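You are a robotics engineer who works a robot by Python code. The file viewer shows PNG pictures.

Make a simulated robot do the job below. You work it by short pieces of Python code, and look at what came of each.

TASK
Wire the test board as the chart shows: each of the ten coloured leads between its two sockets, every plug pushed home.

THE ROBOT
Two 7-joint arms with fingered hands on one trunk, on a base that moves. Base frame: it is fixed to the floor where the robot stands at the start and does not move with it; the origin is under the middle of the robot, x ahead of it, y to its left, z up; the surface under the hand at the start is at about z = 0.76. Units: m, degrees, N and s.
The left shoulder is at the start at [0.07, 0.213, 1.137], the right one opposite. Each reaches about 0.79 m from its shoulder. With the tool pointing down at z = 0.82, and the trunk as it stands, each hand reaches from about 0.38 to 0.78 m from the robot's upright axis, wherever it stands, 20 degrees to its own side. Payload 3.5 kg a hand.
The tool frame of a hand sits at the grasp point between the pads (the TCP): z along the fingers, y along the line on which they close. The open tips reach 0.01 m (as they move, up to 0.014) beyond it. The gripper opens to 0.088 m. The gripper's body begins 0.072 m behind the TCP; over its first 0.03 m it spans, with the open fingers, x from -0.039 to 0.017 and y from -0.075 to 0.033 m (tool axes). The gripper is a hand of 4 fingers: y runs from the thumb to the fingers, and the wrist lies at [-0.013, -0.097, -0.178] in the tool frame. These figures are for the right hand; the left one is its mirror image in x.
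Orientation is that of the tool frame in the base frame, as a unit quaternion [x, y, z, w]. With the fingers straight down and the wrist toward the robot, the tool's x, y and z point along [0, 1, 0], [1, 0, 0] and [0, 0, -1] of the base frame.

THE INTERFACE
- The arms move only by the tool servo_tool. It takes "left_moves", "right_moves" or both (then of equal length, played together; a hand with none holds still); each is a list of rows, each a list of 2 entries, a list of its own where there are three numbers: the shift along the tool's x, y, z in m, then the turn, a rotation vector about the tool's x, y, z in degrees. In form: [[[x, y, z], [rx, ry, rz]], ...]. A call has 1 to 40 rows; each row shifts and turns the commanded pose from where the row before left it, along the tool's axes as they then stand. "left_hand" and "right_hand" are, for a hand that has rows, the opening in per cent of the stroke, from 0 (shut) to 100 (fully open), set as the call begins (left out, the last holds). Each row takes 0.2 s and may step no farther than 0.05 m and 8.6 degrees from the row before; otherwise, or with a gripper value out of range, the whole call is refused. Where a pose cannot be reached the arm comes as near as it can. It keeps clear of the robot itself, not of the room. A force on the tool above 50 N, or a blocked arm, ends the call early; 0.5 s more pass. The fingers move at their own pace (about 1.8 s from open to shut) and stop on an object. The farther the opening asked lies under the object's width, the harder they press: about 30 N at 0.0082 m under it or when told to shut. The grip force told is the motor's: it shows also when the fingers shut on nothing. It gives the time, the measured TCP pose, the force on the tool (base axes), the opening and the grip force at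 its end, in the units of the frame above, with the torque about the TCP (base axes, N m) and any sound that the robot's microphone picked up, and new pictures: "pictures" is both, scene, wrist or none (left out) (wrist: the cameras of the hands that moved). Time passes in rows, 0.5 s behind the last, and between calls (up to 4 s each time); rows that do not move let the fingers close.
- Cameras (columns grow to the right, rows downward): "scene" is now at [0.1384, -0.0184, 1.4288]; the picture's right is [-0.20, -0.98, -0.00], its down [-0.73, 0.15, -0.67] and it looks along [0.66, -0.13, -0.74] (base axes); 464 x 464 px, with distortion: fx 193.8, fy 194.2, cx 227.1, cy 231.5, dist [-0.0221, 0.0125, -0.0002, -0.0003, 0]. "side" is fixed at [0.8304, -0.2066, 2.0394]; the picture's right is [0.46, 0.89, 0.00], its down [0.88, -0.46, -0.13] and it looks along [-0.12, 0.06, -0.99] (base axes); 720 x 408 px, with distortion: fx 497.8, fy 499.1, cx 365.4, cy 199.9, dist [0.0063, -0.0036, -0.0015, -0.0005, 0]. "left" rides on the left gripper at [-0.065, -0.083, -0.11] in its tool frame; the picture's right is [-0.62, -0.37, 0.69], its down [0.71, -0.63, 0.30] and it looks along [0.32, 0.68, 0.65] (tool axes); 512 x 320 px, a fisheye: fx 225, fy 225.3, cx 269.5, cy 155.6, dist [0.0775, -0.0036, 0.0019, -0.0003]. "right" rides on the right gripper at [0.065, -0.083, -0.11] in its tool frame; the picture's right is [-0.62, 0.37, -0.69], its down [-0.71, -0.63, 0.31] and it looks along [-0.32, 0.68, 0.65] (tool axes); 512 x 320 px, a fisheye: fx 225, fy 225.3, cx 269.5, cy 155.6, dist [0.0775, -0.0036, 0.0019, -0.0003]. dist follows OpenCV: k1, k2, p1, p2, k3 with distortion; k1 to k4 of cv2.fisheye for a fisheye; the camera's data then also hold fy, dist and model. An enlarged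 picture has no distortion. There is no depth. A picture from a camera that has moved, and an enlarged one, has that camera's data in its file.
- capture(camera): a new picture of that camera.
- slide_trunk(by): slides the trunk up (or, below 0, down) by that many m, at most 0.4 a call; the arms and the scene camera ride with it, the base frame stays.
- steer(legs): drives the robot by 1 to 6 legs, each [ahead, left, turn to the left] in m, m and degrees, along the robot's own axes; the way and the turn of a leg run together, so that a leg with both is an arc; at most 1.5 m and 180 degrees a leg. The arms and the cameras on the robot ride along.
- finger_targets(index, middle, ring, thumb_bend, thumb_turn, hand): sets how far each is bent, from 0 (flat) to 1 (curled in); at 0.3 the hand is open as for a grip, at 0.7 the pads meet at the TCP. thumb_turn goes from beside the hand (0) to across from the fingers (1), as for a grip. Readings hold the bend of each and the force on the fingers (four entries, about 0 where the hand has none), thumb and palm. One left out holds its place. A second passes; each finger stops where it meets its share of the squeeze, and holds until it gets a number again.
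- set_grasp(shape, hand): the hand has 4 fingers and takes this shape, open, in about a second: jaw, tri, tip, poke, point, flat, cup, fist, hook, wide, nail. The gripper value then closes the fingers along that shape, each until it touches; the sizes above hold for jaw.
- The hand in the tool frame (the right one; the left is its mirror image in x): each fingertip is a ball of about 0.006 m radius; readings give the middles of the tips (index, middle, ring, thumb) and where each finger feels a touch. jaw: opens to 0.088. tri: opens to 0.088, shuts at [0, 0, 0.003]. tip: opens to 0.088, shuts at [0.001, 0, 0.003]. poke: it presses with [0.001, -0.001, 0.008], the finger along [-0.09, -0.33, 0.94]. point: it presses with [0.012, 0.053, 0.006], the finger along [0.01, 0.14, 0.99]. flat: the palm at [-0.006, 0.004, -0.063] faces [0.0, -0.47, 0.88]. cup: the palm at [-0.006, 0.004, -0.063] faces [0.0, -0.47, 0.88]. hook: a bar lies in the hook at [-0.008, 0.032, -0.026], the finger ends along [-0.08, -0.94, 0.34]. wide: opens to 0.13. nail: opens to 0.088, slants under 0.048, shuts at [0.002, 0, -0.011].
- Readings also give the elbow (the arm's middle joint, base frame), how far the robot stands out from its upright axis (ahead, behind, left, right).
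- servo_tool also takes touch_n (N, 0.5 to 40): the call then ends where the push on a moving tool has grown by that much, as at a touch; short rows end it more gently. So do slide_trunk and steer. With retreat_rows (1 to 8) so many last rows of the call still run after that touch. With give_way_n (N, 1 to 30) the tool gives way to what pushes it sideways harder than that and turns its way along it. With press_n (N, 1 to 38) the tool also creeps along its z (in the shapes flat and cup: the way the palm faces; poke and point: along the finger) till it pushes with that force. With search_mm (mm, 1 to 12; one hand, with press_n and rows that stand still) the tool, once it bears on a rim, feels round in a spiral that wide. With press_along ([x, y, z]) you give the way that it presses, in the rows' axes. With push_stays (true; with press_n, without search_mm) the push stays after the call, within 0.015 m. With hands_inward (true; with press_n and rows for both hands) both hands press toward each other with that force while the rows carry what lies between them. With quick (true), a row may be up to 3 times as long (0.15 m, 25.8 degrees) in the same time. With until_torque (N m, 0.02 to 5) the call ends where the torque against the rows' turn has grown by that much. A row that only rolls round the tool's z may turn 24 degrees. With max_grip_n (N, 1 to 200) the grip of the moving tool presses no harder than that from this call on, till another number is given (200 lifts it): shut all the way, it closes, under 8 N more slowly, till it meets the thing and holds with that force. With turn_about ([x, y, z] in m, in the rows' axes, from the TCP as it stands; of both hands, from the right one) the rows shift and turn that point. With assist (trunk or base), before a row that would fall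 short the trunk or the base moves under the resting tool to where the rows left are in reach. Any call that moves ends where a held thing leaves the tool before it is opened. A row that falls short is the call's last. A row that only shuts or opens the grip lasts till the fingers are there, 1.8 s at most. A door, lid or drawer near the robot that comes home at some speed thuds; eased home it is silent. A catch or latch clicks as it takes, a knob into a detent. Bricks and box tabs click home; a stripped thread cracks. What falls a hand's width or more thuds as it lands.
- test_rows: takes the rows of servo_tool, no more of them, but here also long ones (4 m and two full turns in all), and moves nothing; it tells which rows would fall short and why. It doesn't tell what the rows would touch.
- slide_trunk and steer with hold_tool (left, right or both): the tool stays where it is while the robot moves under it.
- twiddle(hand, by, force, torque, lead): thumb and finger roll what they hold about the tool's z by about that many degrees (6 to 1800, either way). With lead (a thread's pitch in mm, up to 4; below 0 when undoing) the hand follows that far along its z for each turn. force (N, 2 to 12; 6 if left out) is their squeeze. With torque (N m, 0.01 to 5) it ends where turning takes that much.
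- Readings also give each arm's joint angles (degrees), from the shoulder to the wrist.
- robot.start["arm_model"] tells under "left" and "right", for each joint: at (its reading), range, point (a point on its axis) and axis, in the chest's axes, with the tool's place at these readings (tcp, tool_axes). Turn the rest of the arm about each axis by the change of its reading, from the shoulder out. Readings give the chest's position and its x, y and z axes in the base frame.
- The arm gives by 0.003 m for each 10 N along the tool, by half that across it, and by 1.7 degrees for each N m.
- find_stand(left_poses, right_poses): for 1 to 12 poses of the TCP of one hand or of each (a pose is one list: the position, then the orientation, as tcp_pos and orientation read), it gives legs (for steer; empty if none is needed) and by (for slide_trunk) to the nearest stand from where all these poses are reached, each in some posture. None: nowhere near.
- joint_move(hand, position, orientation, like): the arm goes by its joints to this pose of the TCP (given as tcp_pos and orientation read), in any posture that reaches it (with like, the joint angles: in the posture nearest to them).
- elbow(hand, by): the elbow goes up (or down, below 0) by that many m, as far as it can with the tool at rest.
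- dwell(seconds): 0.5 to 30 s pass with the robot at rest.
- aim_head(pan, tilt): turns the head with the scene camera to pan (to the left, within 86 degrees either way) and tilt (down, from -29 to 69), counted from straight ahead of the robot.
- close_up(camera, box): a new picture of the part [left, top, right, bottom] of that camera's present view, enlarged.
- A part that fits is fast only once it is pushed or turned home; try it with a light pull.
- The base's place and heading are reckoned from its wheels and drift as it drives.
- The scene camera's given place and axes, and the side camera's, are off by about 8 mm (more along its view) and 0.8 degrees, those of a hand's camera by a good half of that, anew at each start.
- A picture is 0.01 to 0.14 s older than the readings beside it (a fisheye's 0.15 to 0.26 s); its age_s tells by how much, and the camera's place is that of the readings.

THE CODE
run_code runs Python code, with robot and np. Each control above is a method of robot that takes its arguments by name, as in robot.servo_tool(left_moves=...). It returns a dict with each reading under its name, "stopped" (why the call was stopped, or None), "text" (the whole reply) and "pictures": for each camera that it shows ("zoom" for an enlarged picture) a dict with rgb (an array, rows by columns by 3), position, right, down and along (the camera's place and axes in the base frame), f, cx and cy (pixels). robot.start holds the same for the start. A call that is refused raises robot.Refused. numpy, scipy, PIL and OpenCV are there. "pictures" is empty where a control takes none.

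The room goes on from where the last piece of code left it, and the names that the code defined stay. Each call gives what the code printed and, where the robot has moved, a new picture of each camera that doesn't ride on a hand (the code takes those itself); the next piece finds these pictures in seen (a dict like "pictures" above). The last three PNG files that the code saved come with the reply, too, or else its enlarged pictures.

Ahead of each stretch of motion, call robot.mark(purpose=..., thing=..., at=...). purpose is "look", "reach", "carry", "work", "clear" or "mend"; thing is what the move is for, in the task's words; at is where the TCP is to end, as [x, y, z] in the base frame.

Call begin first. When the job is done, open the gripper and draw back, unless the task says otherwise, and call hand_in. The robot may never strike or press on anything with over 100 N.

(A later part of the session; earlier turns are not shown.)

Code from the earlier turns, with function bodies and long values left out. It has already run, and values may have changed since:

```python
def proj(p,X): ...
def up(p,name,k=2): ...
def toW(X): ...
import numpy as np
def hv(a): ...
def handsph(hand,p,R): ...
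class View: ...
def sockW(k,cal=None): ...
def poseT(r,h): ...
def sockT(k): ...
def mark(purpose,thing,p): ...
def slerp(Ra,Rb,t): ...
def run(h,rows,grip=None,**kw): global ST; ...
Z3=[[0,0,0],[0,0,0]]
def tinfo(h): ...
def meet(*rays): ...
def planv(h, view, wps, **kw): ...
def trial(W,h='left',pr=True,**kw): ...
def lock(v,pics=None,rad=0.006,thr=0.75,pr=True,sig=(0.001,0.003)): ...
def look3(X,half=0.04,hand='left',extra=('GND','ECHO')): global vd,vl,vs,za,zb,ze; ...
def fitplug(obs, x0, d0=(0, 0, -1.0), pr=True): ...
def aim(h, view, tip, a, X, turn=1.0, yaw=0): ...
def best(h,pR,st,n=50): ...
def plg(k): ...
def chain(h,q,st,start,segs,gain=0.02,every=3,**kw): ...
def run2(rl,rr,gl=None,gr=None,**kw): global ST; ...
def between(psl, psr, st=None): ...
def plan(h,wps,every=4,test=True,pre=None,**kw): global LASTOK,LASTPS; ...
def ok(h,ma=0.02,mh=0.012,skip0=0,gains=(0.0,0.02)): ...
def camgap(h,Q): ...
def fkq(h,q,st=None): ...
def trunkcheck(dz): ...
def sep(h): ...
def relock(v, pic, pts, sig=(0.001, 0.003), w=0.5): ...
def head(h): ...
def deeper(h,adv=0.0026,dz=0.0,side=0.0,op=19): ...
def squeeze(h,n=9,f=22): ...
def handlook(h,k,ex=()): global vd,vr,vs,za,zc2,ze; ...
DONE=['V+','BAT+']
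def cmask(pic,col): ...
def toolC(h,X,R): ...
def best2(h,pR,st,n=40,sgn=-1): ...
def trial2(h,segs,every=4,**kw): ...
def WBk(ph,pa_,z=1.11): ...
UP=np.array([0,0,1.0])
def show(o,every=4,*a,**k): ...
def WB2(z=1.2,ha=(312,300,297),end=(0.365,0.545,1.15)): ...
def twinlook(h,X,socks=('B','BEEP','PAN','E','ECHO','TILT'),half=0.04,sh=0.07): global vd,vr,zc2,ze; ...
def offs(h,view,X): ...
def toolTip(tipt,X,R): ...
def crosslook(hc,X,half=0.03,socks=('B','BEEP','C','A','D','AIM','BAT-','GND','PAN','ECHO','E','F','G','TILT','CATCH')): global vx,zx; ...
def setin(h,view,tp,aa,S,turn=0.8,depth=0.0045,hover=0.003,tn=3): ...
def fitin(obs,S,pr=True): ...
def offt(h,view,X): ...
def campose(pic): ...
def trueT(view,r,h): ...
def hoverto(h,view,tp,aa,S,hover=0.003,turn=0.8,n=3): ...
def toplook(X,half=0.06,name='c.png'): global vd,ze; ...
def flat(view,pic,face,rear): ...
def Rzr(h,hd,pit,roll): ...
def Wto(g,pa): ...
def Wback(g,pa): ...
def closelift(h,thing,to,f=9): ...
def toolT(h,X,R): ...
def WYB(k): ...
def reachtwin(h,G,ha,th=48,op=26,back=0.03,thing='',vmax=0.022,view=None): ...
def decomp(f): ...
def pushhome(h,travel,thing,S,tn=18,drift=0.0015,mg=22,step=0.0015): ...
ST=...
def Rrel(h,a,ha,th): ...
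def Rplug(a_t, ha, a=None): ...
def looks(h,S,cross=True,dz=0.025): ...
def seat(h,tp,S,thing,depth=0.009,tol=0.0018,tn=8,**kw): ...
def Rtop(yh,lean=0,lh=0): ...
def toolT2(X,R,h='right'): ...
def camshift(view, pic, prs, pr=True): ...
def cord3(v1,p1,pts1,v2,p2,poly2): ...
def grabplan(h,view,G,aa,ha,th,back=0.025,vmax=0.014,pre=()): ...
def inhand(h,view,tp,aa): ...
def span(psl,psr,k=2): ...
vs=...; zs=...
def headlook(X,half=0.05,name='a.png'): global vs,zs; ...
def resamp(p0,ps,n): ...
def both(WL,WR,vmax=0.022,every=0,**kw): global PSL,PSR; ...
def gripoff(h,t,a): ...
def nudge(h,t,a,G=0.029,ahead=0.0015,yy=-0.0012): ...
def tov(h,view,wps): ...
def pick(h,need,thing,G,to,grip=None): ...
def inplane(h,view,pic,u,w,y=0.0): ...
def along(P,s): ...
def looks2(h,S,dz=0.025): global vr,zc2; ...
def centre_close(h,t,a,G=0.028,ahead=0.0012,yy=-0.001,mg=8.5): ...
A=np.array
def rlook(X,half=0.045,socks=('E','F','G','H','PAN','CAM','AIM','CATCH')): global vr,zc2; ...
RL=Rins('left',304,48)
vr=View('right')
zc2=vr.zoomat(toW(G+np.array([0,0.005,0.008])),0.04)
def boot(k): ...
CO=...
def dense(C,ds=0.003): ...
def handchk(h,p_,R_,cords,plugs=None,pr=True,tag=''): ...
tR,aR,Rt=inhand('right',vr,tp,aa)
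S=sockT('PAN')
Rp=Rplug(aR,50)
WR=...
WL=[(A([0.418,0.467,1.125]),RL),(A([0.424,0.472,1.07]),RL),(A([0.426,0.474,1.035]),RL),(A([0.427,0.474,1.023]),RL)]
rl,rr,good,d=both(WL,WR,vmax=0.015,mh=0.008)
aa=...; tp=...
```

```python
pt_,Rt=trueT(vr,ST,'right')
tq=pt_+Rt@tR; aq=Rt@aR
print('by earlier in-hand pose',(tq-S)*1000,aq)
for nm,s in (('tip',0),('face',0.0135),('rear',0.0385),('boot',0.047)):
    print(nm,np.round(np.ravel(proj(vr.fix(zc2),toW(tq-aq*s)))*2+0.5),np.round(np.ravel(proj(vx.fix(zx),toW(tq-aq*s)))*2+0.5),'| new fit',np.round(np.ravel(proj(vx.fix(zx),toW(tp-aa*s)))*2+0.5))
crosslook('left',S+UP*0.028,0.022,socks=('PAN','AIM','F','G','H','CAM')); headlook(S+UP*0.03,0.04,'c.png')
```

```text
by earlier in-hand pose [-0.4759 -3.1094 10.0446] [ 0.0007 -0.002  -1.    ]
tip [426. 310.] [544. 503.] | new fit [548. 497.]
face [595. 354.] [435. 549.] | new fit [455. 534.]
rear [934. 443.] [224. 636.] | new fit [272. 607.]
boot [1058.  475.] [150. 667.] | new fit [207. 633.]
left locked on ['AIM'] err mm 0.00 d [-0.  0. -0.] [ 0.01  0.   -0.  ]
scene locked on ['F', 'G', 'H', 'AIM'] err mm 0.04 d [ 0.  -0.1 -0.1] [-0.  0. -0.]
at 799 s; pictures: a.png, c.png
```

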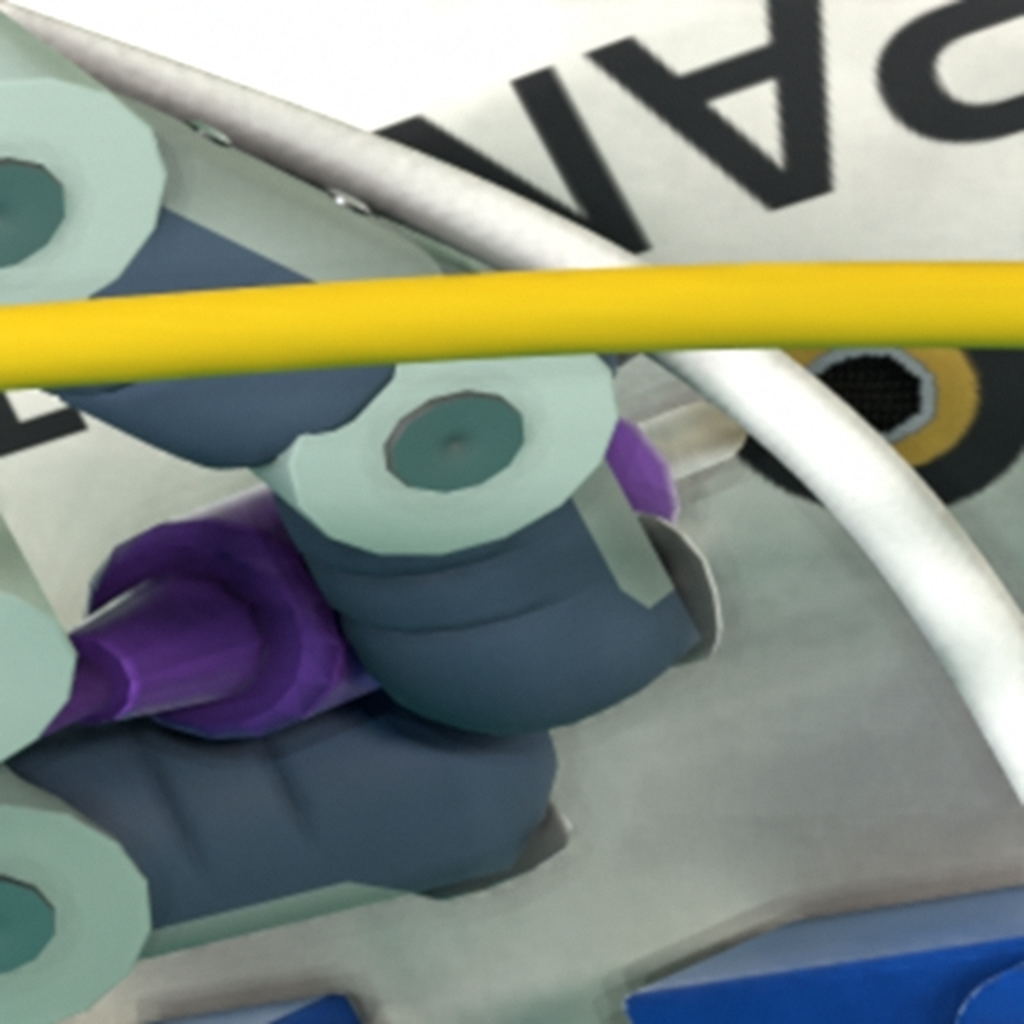

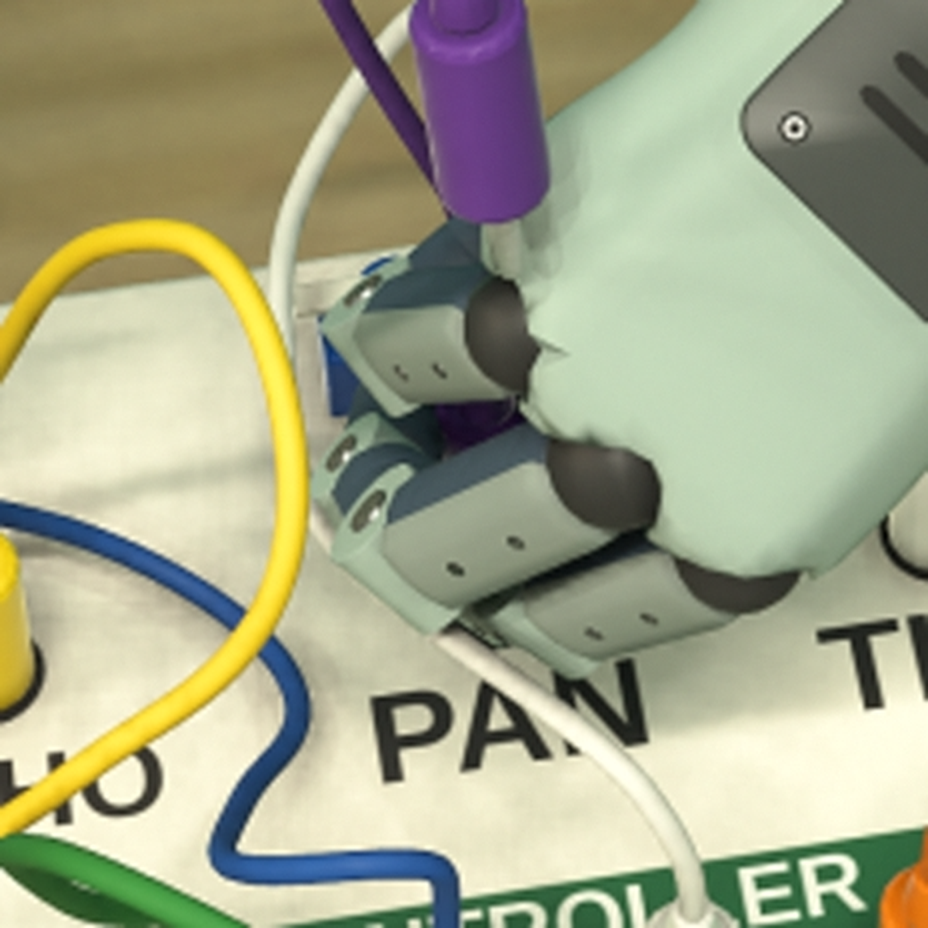

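```python
relock(vx,zx,{'PAN':(872,393)})
tp,aa=fitplug([(vr,zc2,'tip',424,304),(vr,zc2,'face',600,344),(vr,zc2,'rear',945,424),(vx,zx,'rear',215,627),(vx,zx,'boot',98,688)],S+UP*0.008)
print((tp-S)*1000)
for nm,s in (('tip',0),('face',0.0135),('rear',0.0385),('boot',0.047)):
    print(nm,np.round(np.ravel(proj(vx.fix(zx),toW(tp-aa*s)))*2+0.5),np.round(np.ravel(proj(vr.fix(zc2),toW(tp-aa*s)))*2+0.5))
tp2,aa2=fitplug([(vr,zc2,'tip',424,304),(vr,zc2,'face',600,344),(vr,zc2,'rear',945,424),(vx,zx,'rear',215,627),(vx,zx,'boot',98,688),(vx,zx,'tip',752,420)],S+UP*0.008)
print((tp2-S)*1000); inhand('right',vr,tp2,aa2)
```

```text
relock left [-1.  -0.9 -1.2] [-0.01 -0.05 -0.05] {'PAN': [-0.8, -0.1]}
plug tip [0.441  0.4542 0.8072] dir [ 0.017 -0.084 -0.996] tilt 4.9 heading -78 max res mm 0.30
[-0.9043 -2.6585  9.6324]
tip [681. 447.] [426. 303.]
face [522. 511.] [600. 344.]
rear [212. 636.] [943. 424.]
boot [101. 680.] [1066.  453.]
plug tip [0.441  0.4568 0.8064] dir [ 0.016 -0.014 -1.   ] tilt 1.2 heading -41 max res mm 0.73
[-0.8888 -0.044   8.8857]
in tool [0.0206 0.0011 0.0222] [ 0.6085 -0.0317  0.7929] th 37.5
at 799 s; pictures: none, as the robot has not moved
```

```python
tR,aR,_=inhand('right',vr,tp2,aa2)
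run('right',hoverto('right',vr,tp2,aa2,S,hover=0.003,turn=0.5)+[Z3]*2)
print(ST['stopped']); tinfo('right')
rlook(S+UP*0.018,0.035); crosslook('left',S+UP*0.02,0.022,socks=('PAN','AIM'))
```

```text
in tool [0.0206 0.0011 0.0222] [ 0.6085 -0.0317  0.7929] th 37.5
move [ 1.1 -0.2 -5.9]
right stop: None T [0.4433 0.4576 0.8296] F [ 0.0368 -0.093   0.2   ] w 0.0035 grip 6.0 q [  96   11    5   64  -57  -37 -127] el [0.27 0.27 1.18] zc 1.1763
    {'left_mean force': [-0.07, 0.43, 0.0], 'right_mean force': [0.15, -0.22, -0.04], 'right_touch': [[0.0069, 0.0071, 0.0034], [-0.0047, 0.0034, 0.0004], None, [0.0012, -0.005, 0.0019]], "right joints allow a turn about the tool's z of": [200.0, -60.0]}
None
  pinch [0.4451 0.4593 0.8264] ff [4.3, 2.0, 0.0, 0.0, 5.5, 0.0] tips [0.0071, 0.0098, 0.0041] [0.0004, -0.0092, 0.0018] touch [[0.0069, 0.0071, 0.0034], [-0.0047, 0.0034, 0.0004], None, [0.0012, -0.005, 0.0019]] depth [0.0067, -0.0026, None, 0.0024]
right locked on ['F', 'G', 'H', 'CAM'] err mm 0.12 d [2.6 0.1 0.2] [ 0.01 -0.06 -0.06]
left locked on ['AIM'] err mm 0.00 d [-0.  0.  0.] [ 0.    0.01 -0.01]
at 801 s; pictures: scene, side, b.png, a.png
```

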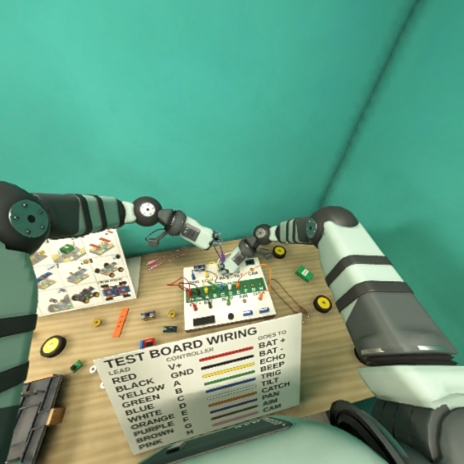

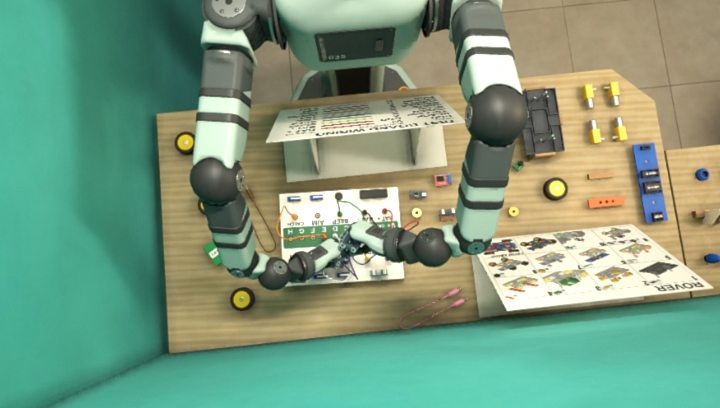

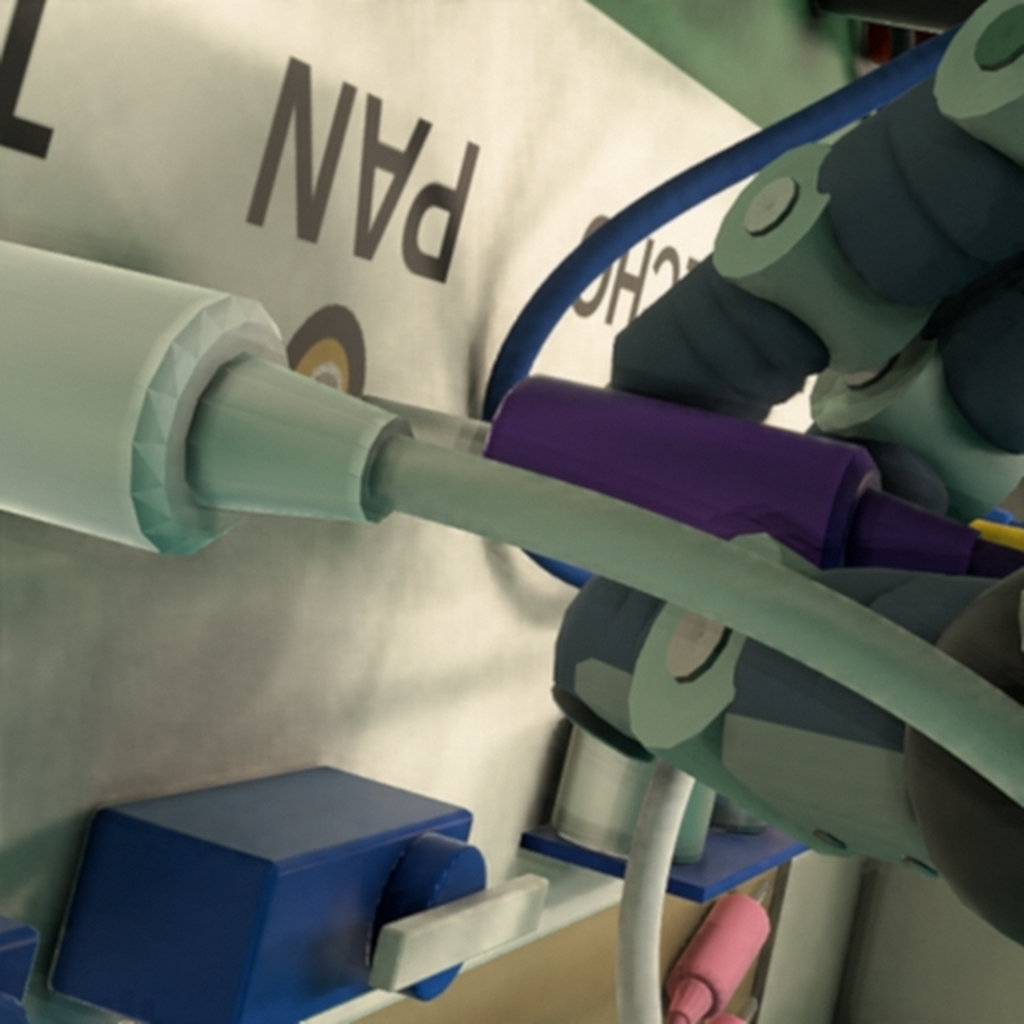

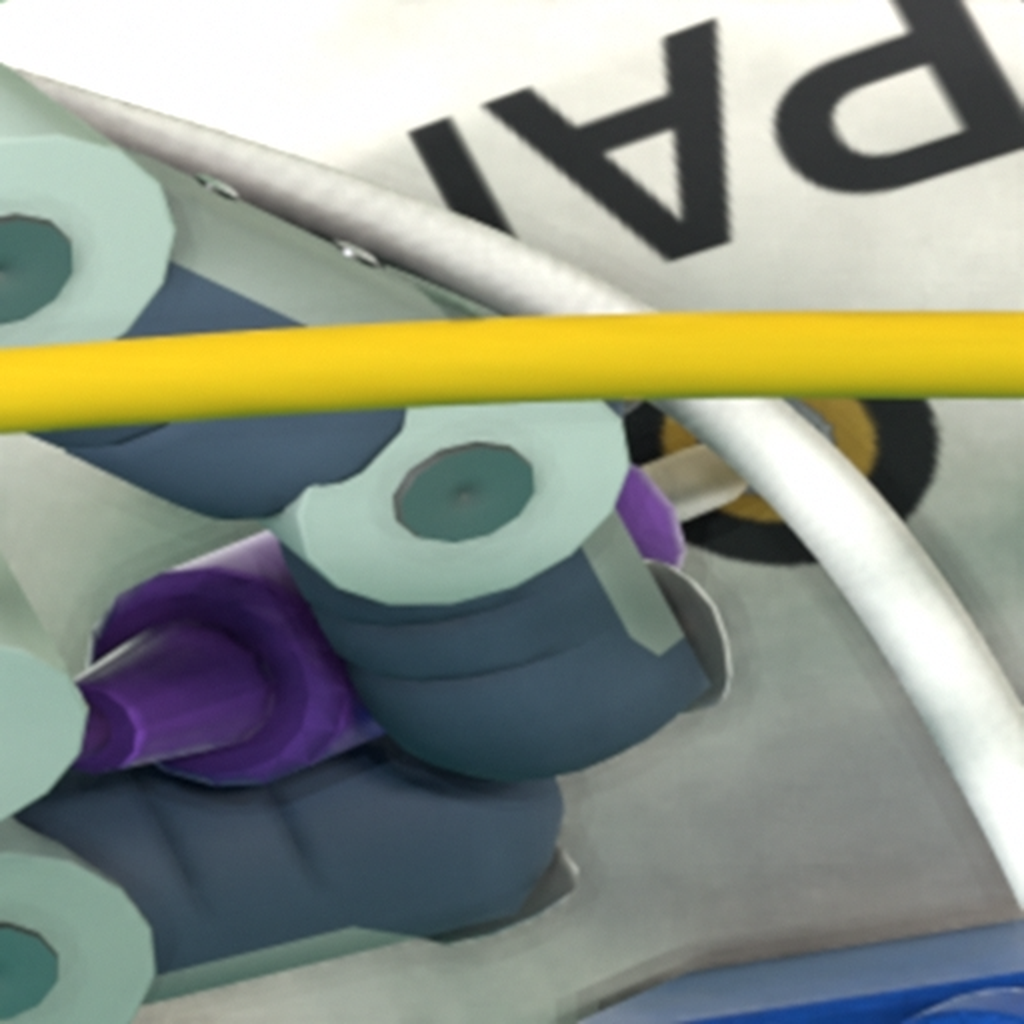

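```python
print(np.ravel(proj(vr.fix(zc2),sockW('PAN')))*2+0.5, np.ravel(proj(vx.fix(zx),sockW('PAN')))*2+0.5)
relock(vr,zc2,{'PAN':(317,385)}); relock(vx,zx,{'PAN':(770,443)})
pt_,Rt=trueT(vr,ST,'right')
tq=pt_+Rt@tR; aq=Rt@aR
print('by in-hand pose',(tq-S)*1000,aq)
for nm,s in (('tip',0),('face',0.0135),('rear',0.0385),('boot',0.047)):
    print(nm,np.round(np.ravel(proj(vr.fix(zc2),toW(tq-aq*s)))*2+0.5),np.round(np.ravel(proj(vx.fix(zx),toW(tq-aq*s)))*2+0.5))
tp,aa=fitplug([(vr,zc2,'face',512,448),(vr,zc2,'rear',848,524),(vr,zc2,'boot',972,553),(vx,zx,'rear',222,674),(vx,zx,'boot',104,736),(vx,zx,'tip',758,458)],S+UP*0.003)
print((tp-S)*1000)
```

```text
[313.5612 399.5452] [754.1917 437.2138]
relock right [ 2.7 -0.3  0.5] [-0.02 -0.04 -0.39] {'PAN': [-0.1, 0.4]}
relock left [-0.9 -0.8 -1. ] [-0.02 -0.05 -0.06] {'PAN': [-1.0, -0.7]}
by in-hand pose [1.7325 1.7929 2.5366] [ 0.0069 -0.0034 -1.    ]
tip [353. 417.] [791. 473.]
face [516. 456.] [611. 547.]
rear [842. 536.] [264. 689.]
boot [961. 564.] [142. 739.]
plug tip [0.4425 0.4578 0.8005] dir [ 0.004  0.004 -1.   ] tilt 0.3 heading 46 max res mm 0.43
[0.6405 0.8972 2.9416]
at 801 s; pictures: none, as the robot has not moved
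```

```python
tp=S+A([0.0009,0.0011,0.0028])
if seat('right',tp,S,'purple plug into PAN',depth=0.010,tol=0.0022):
    print(ST['stopped'], ST.get('heard'))
    rlook(S+UP*0.012,0.035); crosslook('left',S+UP*0.015,0.025,socks=('AIM',))
```

```text
offset mm [-0.9 -1.1 -2.8]
right stop: None T [0.4413 0.457  0.8189] F [-0.2383  0.8736  4.9   ] w 0.0031 grip 7.9 q [  93   11    5   61  -57  -37 -127] el [0.27 0.27 1.17] zc 1.1767
    {'right_touch': [[0.0072, 0.0074, 0.0035], [-0.0044, 0.0028, -0.0008], None, [0.0011, -0.004, -0.0003]], "right joints allow a turn about the tool's z of": [210.0, -60.0]}
  pinch [0.4431 0.4587 0.8157] ff [6.0, 3.0, 0.0, 0.0, 7.3, 0.0] tips [0.0067, 0.0112, 0.0039] [-0.0016, -0.0062, 0.002] touch [[0.0072, 0.0074, 0.0035], [-0.0044, 0.0028, -0.0008], None, [0.0011, -0.004, -0.0003]] depth [0.007, -0.0034, None, 0.0005]
None None
right locked on ['F', 'G', 'H', 'CAM'] err mm 0.14 d [ 1.5 -0.9  1.5] [ 0.02 -0.02 -0.03]
left locked on ['AIM'] err mm 0.00 d [ 0.  0. -0.] [ 0.01 -0.01  0.  ]
at 803 s; pictures: scene, side, b.png, a.png
```

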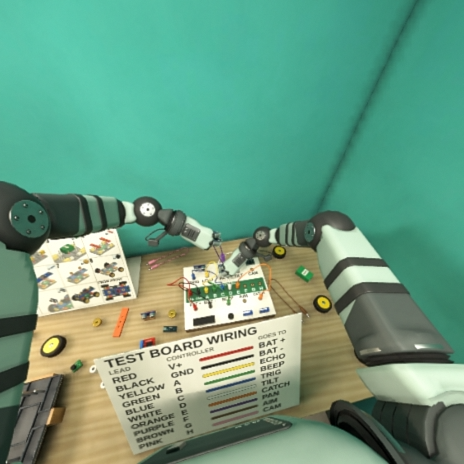

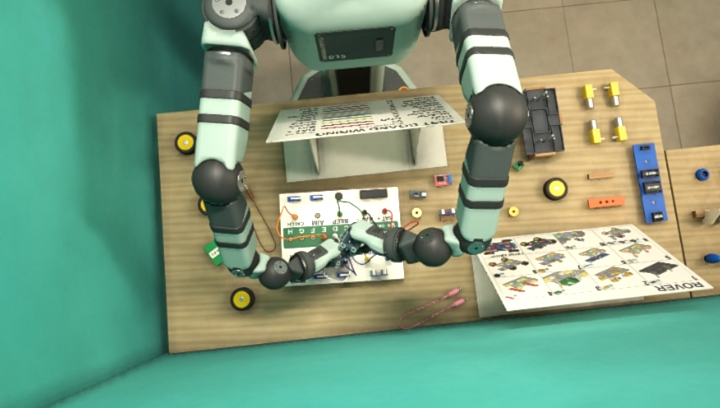

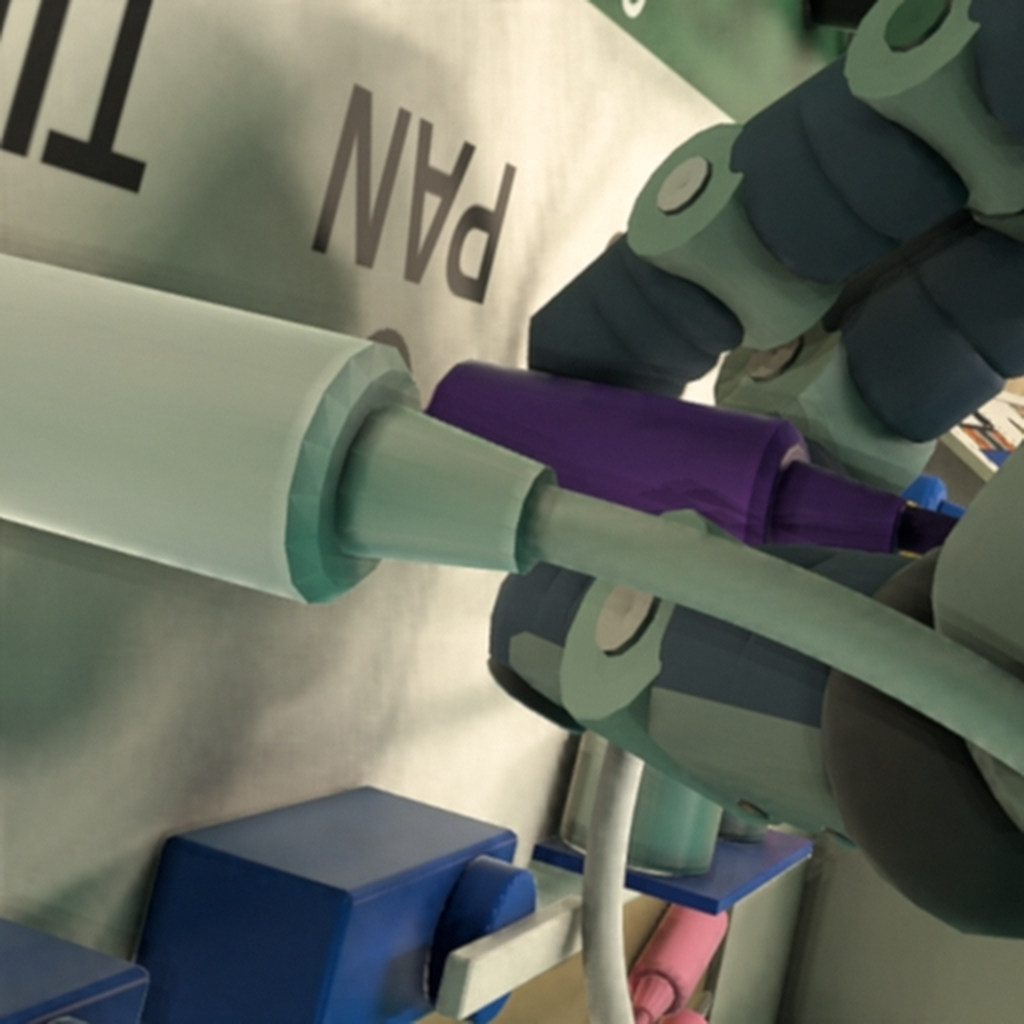

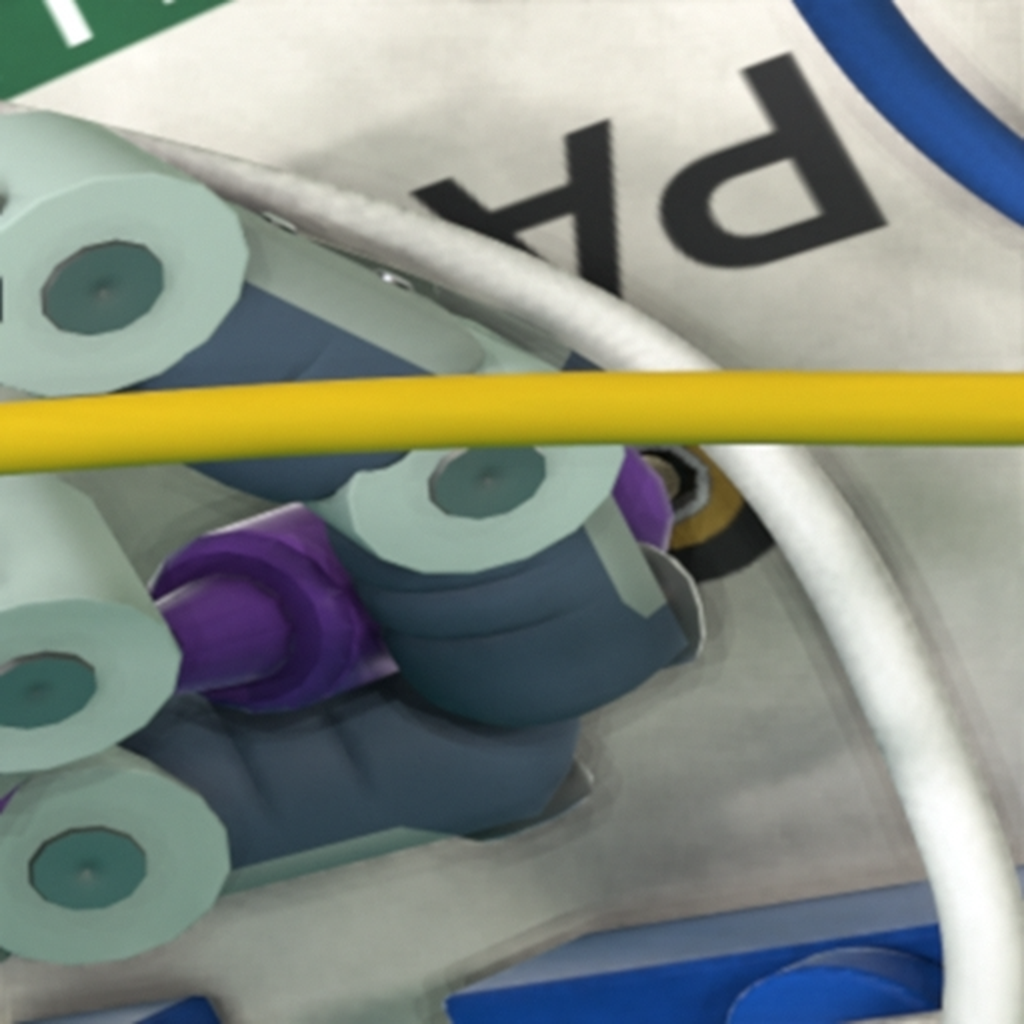

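```python
pushhome('right',0.012,'purple plug home in PAN',S,tn=13,drift=0.0,mg=14)
print(ST['stopped'])
vr=View('right'); zc2=vr.zoomat(toW(S+UP*0.012),0.035); up(zc2,'c.png',2)
X=A([0.415,0.465,0.945])
headlook(X,0.07,'b.png'); crosslook('left',X,0.05,socks=('AIM','F','G','H','CAM'))
```

```text
right stop: None T [0.4426 0.4594 0.8098] F [-0.5715  1.1719 12.9   ] w 0.0023 grip 14.0 q [  91   11    6   59  -57  -38 -127] el [0.27 0.27 1.15] zc 1.1772
    {'right_touch': [[0.0078, 0.0075, 0.0053], [-0.005, 0.0016, -0.0012], None, [-0.0011, -0.003, -0.0005]], "right joints allow a turn about the tool's z of": [210.0, -60.0], 'heard': 'snap'}
HEARD snap
  pinch [0.4444 0.4611 0.8066] ff [13.7, 6.5, 0.0, 0.0, 13.4, 0.0] tips [0.0069, 0.0095, 0.0037] [-0.0024, -0.0062, 0.0023] touch [[0.0078, 0.0075, 0.0053], [-0.005, 0.0016, -0.0012], None, [-0.0011, -0.003, -0.0005]] depth [0.0088, -0.0041, None, -0.001]
None
scene locked on ['F', 'G', 'H', 'AIM'] err mm 0.04 d [ 0. -0. -0.] [-0.  0.  0.]
left locked on ['AIM', 'H'] err mm 0.03 d [ 0.2 -1.8  0.2] [-0.18  0.    0.1 ]
at 805 s; pictures: scene, side, c.png, b.png, a.png
```

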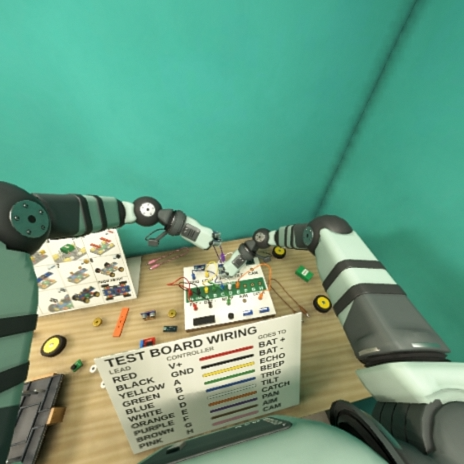

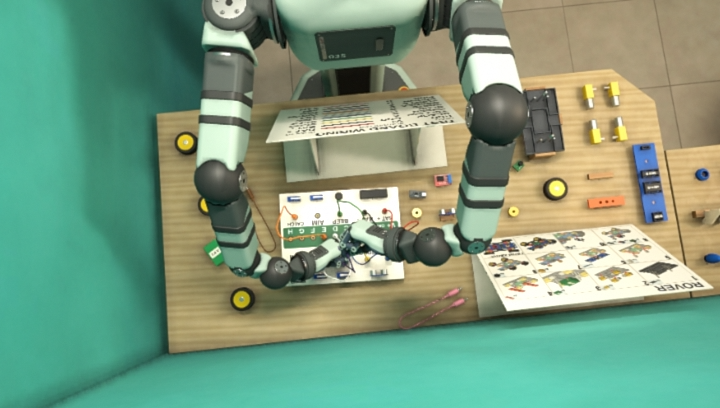

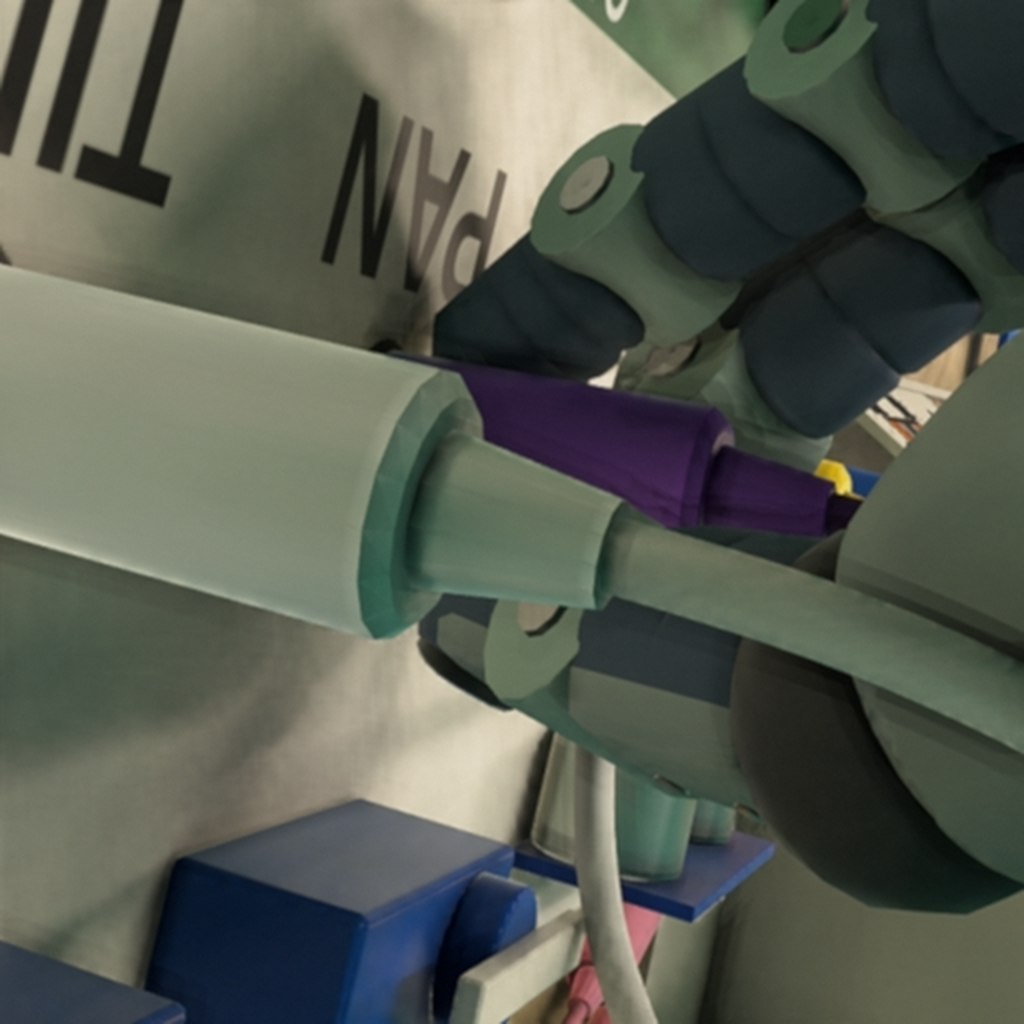

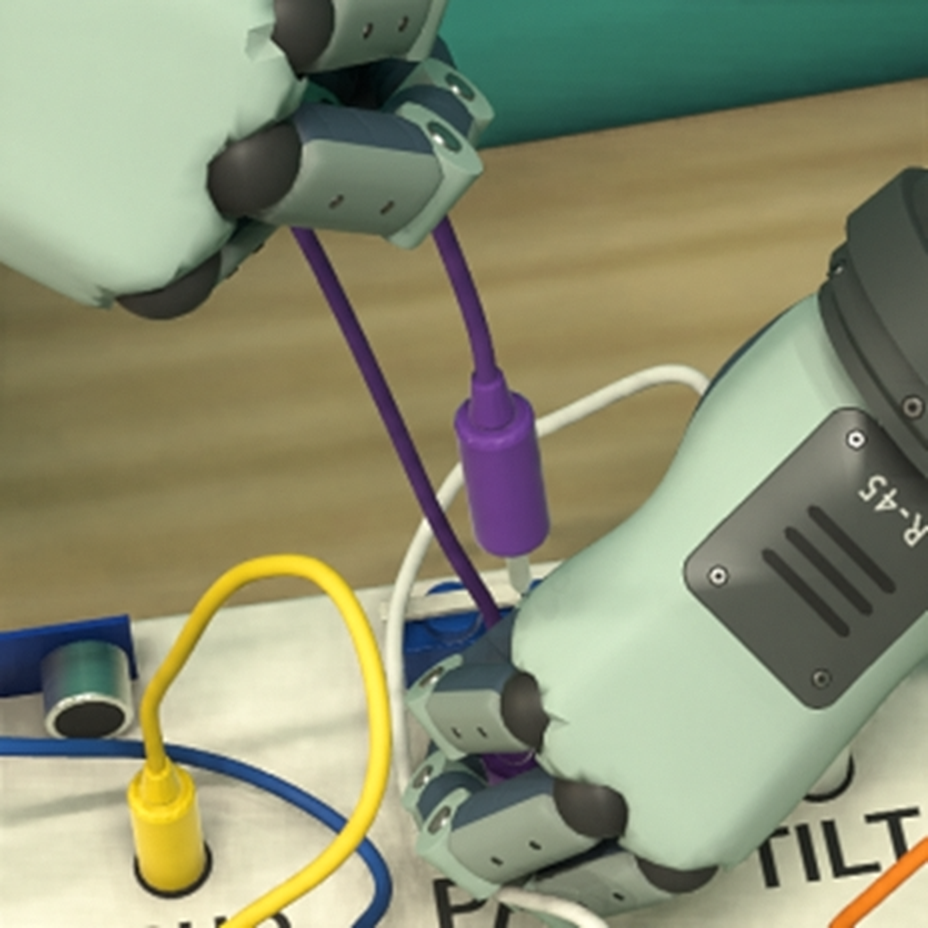

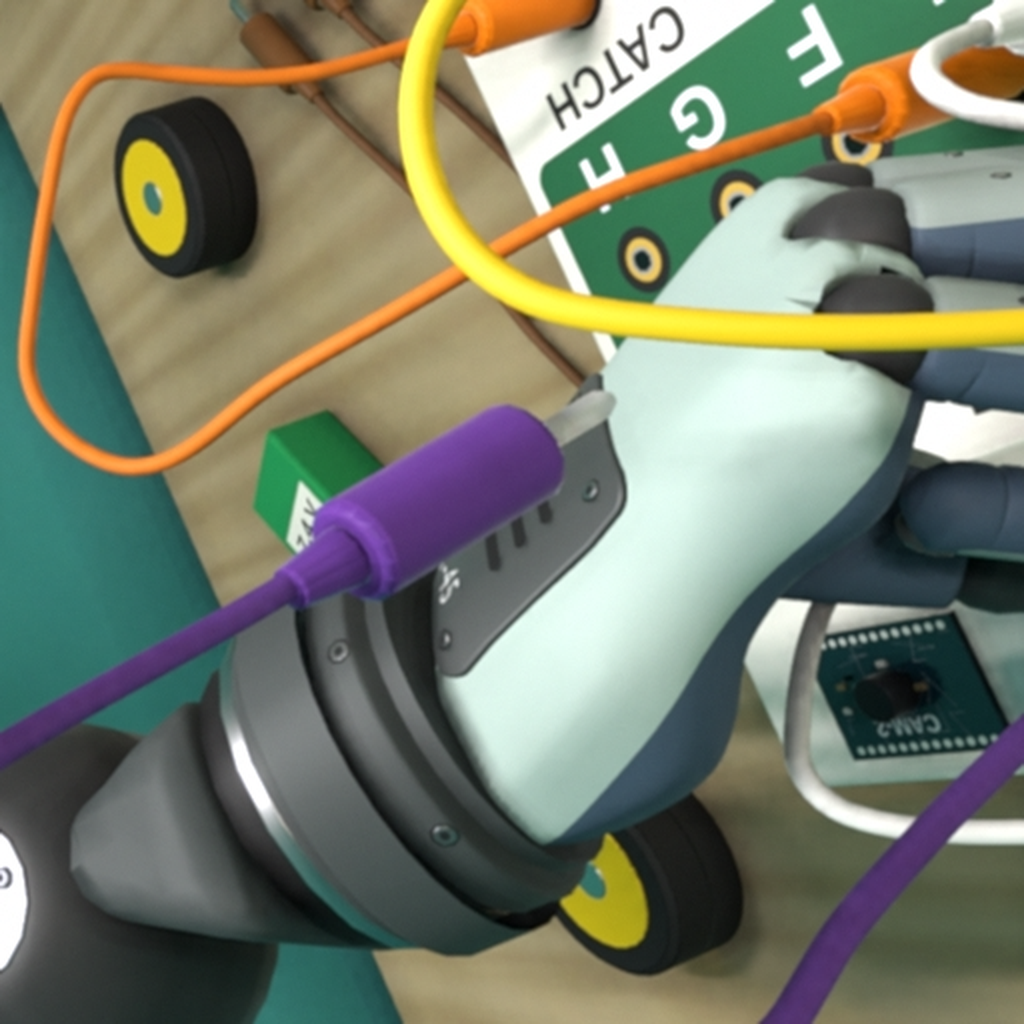

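```python
DONE.append('PAN')
tp,aa=fitplug([(vs,zs,'tip',521,596),(vs,zs,'rear',494,415),(vs,zs,'boot',486,375),(vx,zx,'tip',613,399),(vx,zx,'rear',354,548),(vx,zx,'boot',293,585)],A([0.41,0.455,0.92]))
G=tp-aa*0.028
p,R=poseT(ST,'right'); b=-hv(head('right')); print(head('right'))
pre=[(p+UP*0.003,R),(p+UP*0.003,R),(p+UP*0.003,R)]
Rg,n=Rrel('right',aa,72,54)
W=[(p+b*0.012+UP*0.016,R),(p+b*0.028+UP*0.036,slerp(R,Rg,0.15)),(A([0.414,0.415,0.89]),slerp(R,Rg,0.6)),toolT('right',G-n*0.04-UP*0.008,Rg),toolT('right',G-n*0.02,Rg)]
rows=plan('right',W,vmax=0.016,pre=pre,every=0)
good=ok('right',skip0=6); between([],LASTPS)
for i,(p_,R_) in enumerate(LASTPS):
    X,r=handsph('right',p_[None],R_[None]); 
    handchk('right',p_,R_,{'O':CO},plugs=['TILT','D','E'],tag='%d %s twin %.0f'%(i,np.round(p_,3),1000*(np.linalg.norm(X[0][:,None]-(tp-np.outer([0,0.015,0.03],aa))[None],axis=2)-r[:,None]-A([0.002,0.0065,0.0065])).min()))
```

```text
plug tip [0.4095 0.4604 0.9205] dir [-0.161 -0.059 -0.985] tilt 9.9 heading -160 max res mm 0.85
51.04080094320847
gain 0.0 arm 0.075 chart @2 hand -0.008 partsF @0 maxerr 0.000 end q [  96   23   28   57  -72  -74 -118]
gain 0.02 arm 0.077 chart @0 hand -0.008 partsF @0 maxerr 0.000 end q [ 100   27   31   67  -49  -75 -138]
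17 rows: every row is in reach
arms apart 0.033 @16
0 [0.443 0.459 0.813] twin 23 TILT 14
1 [0.443 0.459 0.813] twin 23 TILT 14
2 [0.443 0.459 0.813] twin 23 TILT 14
3 [0.441 0.457 0.816] twin 21 TILT 14
4 [0.436 0.451 0.824] twin 15 
5 [0.43  0.444 0.835] twin 15 
6 [0.425 0.437 0.847] twin 22 O 4 at [0.377 0.397 0.883] (tool [ 0.025  0.015 -0.065]) len 0
7 [0.421 0.429 0.858] twin 21 
8 [0.419 0.422 0.87 ] twin 26 
9 [0.416 0.416 0.882] twin 32 
10 [0.413 0.415 0.895] twin 35 
11 [0.409 0.416 0.909] twin 37 
12 [0.406 0.417 0.923] twin 38 
13 [0.403 0.419 0.937] twin 42 
14 [0.403 0.426 0.949] twin 39 
15 [0.406 0.437 0.951] twin 30 
16 [0.407 0.441 0.952] twin 27
at 805 s; pictures: scene, side
```

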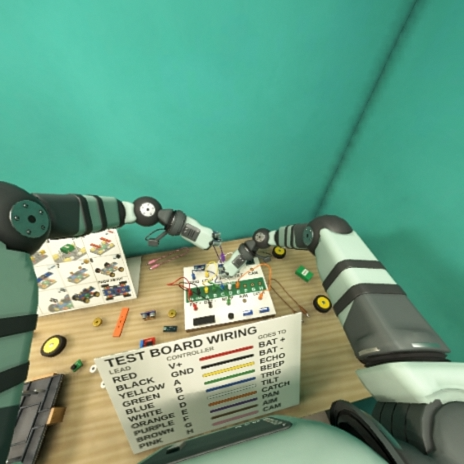

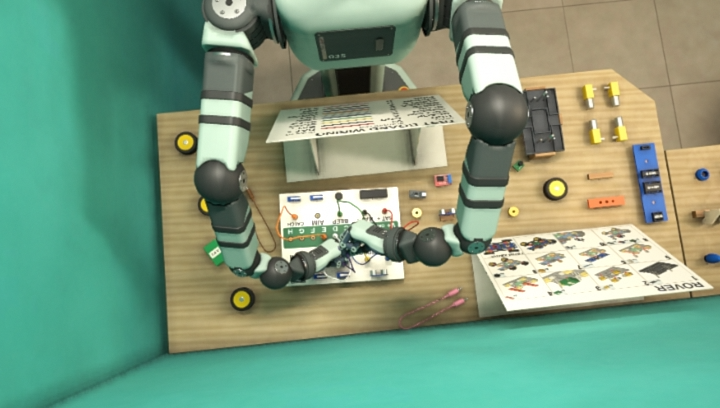

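```python
Rg,n=Rrel('right',aa,66,54)
W=[(p+b*0.012+UP*0.016,R),(p+b*0.028+UP*0.036,slerp(R,Rg,0.15)),(A([0.413,0.415,0.89]),slerp(R,Rg,0.6)),toolT('right',G-n*0.04-UP*0.008,Rg),toolT('right',G-n*0.02,Rg)]
rows=plan('right',W,vmax=0.016,pre=pre,every=0)
if ok('right',skip0=6) and between([],LASTPS)>0.012:
    mark('clear','purple plug in PAN',W[1][0])
    run('right',rows[:7],26)
    if not ST['stopped']:
        mark('reach','purple twin plug',G)
        run('right',rows[7:]+[Z3]*2)
        print(ST['stopped'])
        rlook(G,0.04); crosslook('left',G,0.035,socks=('AIM','F','G','H','CAM')); headlook(G-UP*0.02,0.07,'c.png')
```

```text
gain 0.0 arm 0.075 chart @2 hand -0.008 partsF @0 maxerr 0.000 end q [ 104   20   12   66  -73  -58 -122]
gain 0.02 arm 0.077 chart @0 hand -0.008 partsF @0 maxerr 0.000 end q [ 106   27   23   75  -49  -65 -139]
17 rows: every row is in reach
arms apart 0.032 @16
right stop: None T [0.4259 0.4358 0.843 ] F [ 0.3719  0.1472 -0.4   ] w 0.0178 grip 0.0 q [  99   14    3   69  -59  -40 -131] el [0.27 0.25 1.19] zc 1.1716
    {"right joints allow a turn about the tool's z of": [160.0, -60.0]}
right stop: None T [0.4058 0.4394 0.9449] F [-0.4823  0.1317 -0.2   ] w 0.0228 grip 0.1 q [ 105   22   13   70  -67  -59 -128] el [0.26 0.22 1.22] zc 1.1791
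    {'left_mean force': [0.01, -0.73, -0.27], 'right_mean force': [0.55, -0.01, -0.27], "right joints allow a turn about the tool's z of": [360.0, -50.0]}
None
right locked on ['F', 'AIM', 'H'] err mm 0.14 d [ 1.5 -0.1  0.3] [ 0.03 -0.08 -0.08]
left locked on ['AIM', 'H', 'CAM', 'G'] err mm 0.07 d [-0.2 -0.8 -0. ] [-0.1   0.01 -0.08]
scene locked on ['F', 'G', 'H', 'AIM'] err mm 0.02 d [-0. -0. -0.] [-0.01  0.02 -0.01]
at 810 s; pictures: scene, side, b.png, a.png, c.png
```

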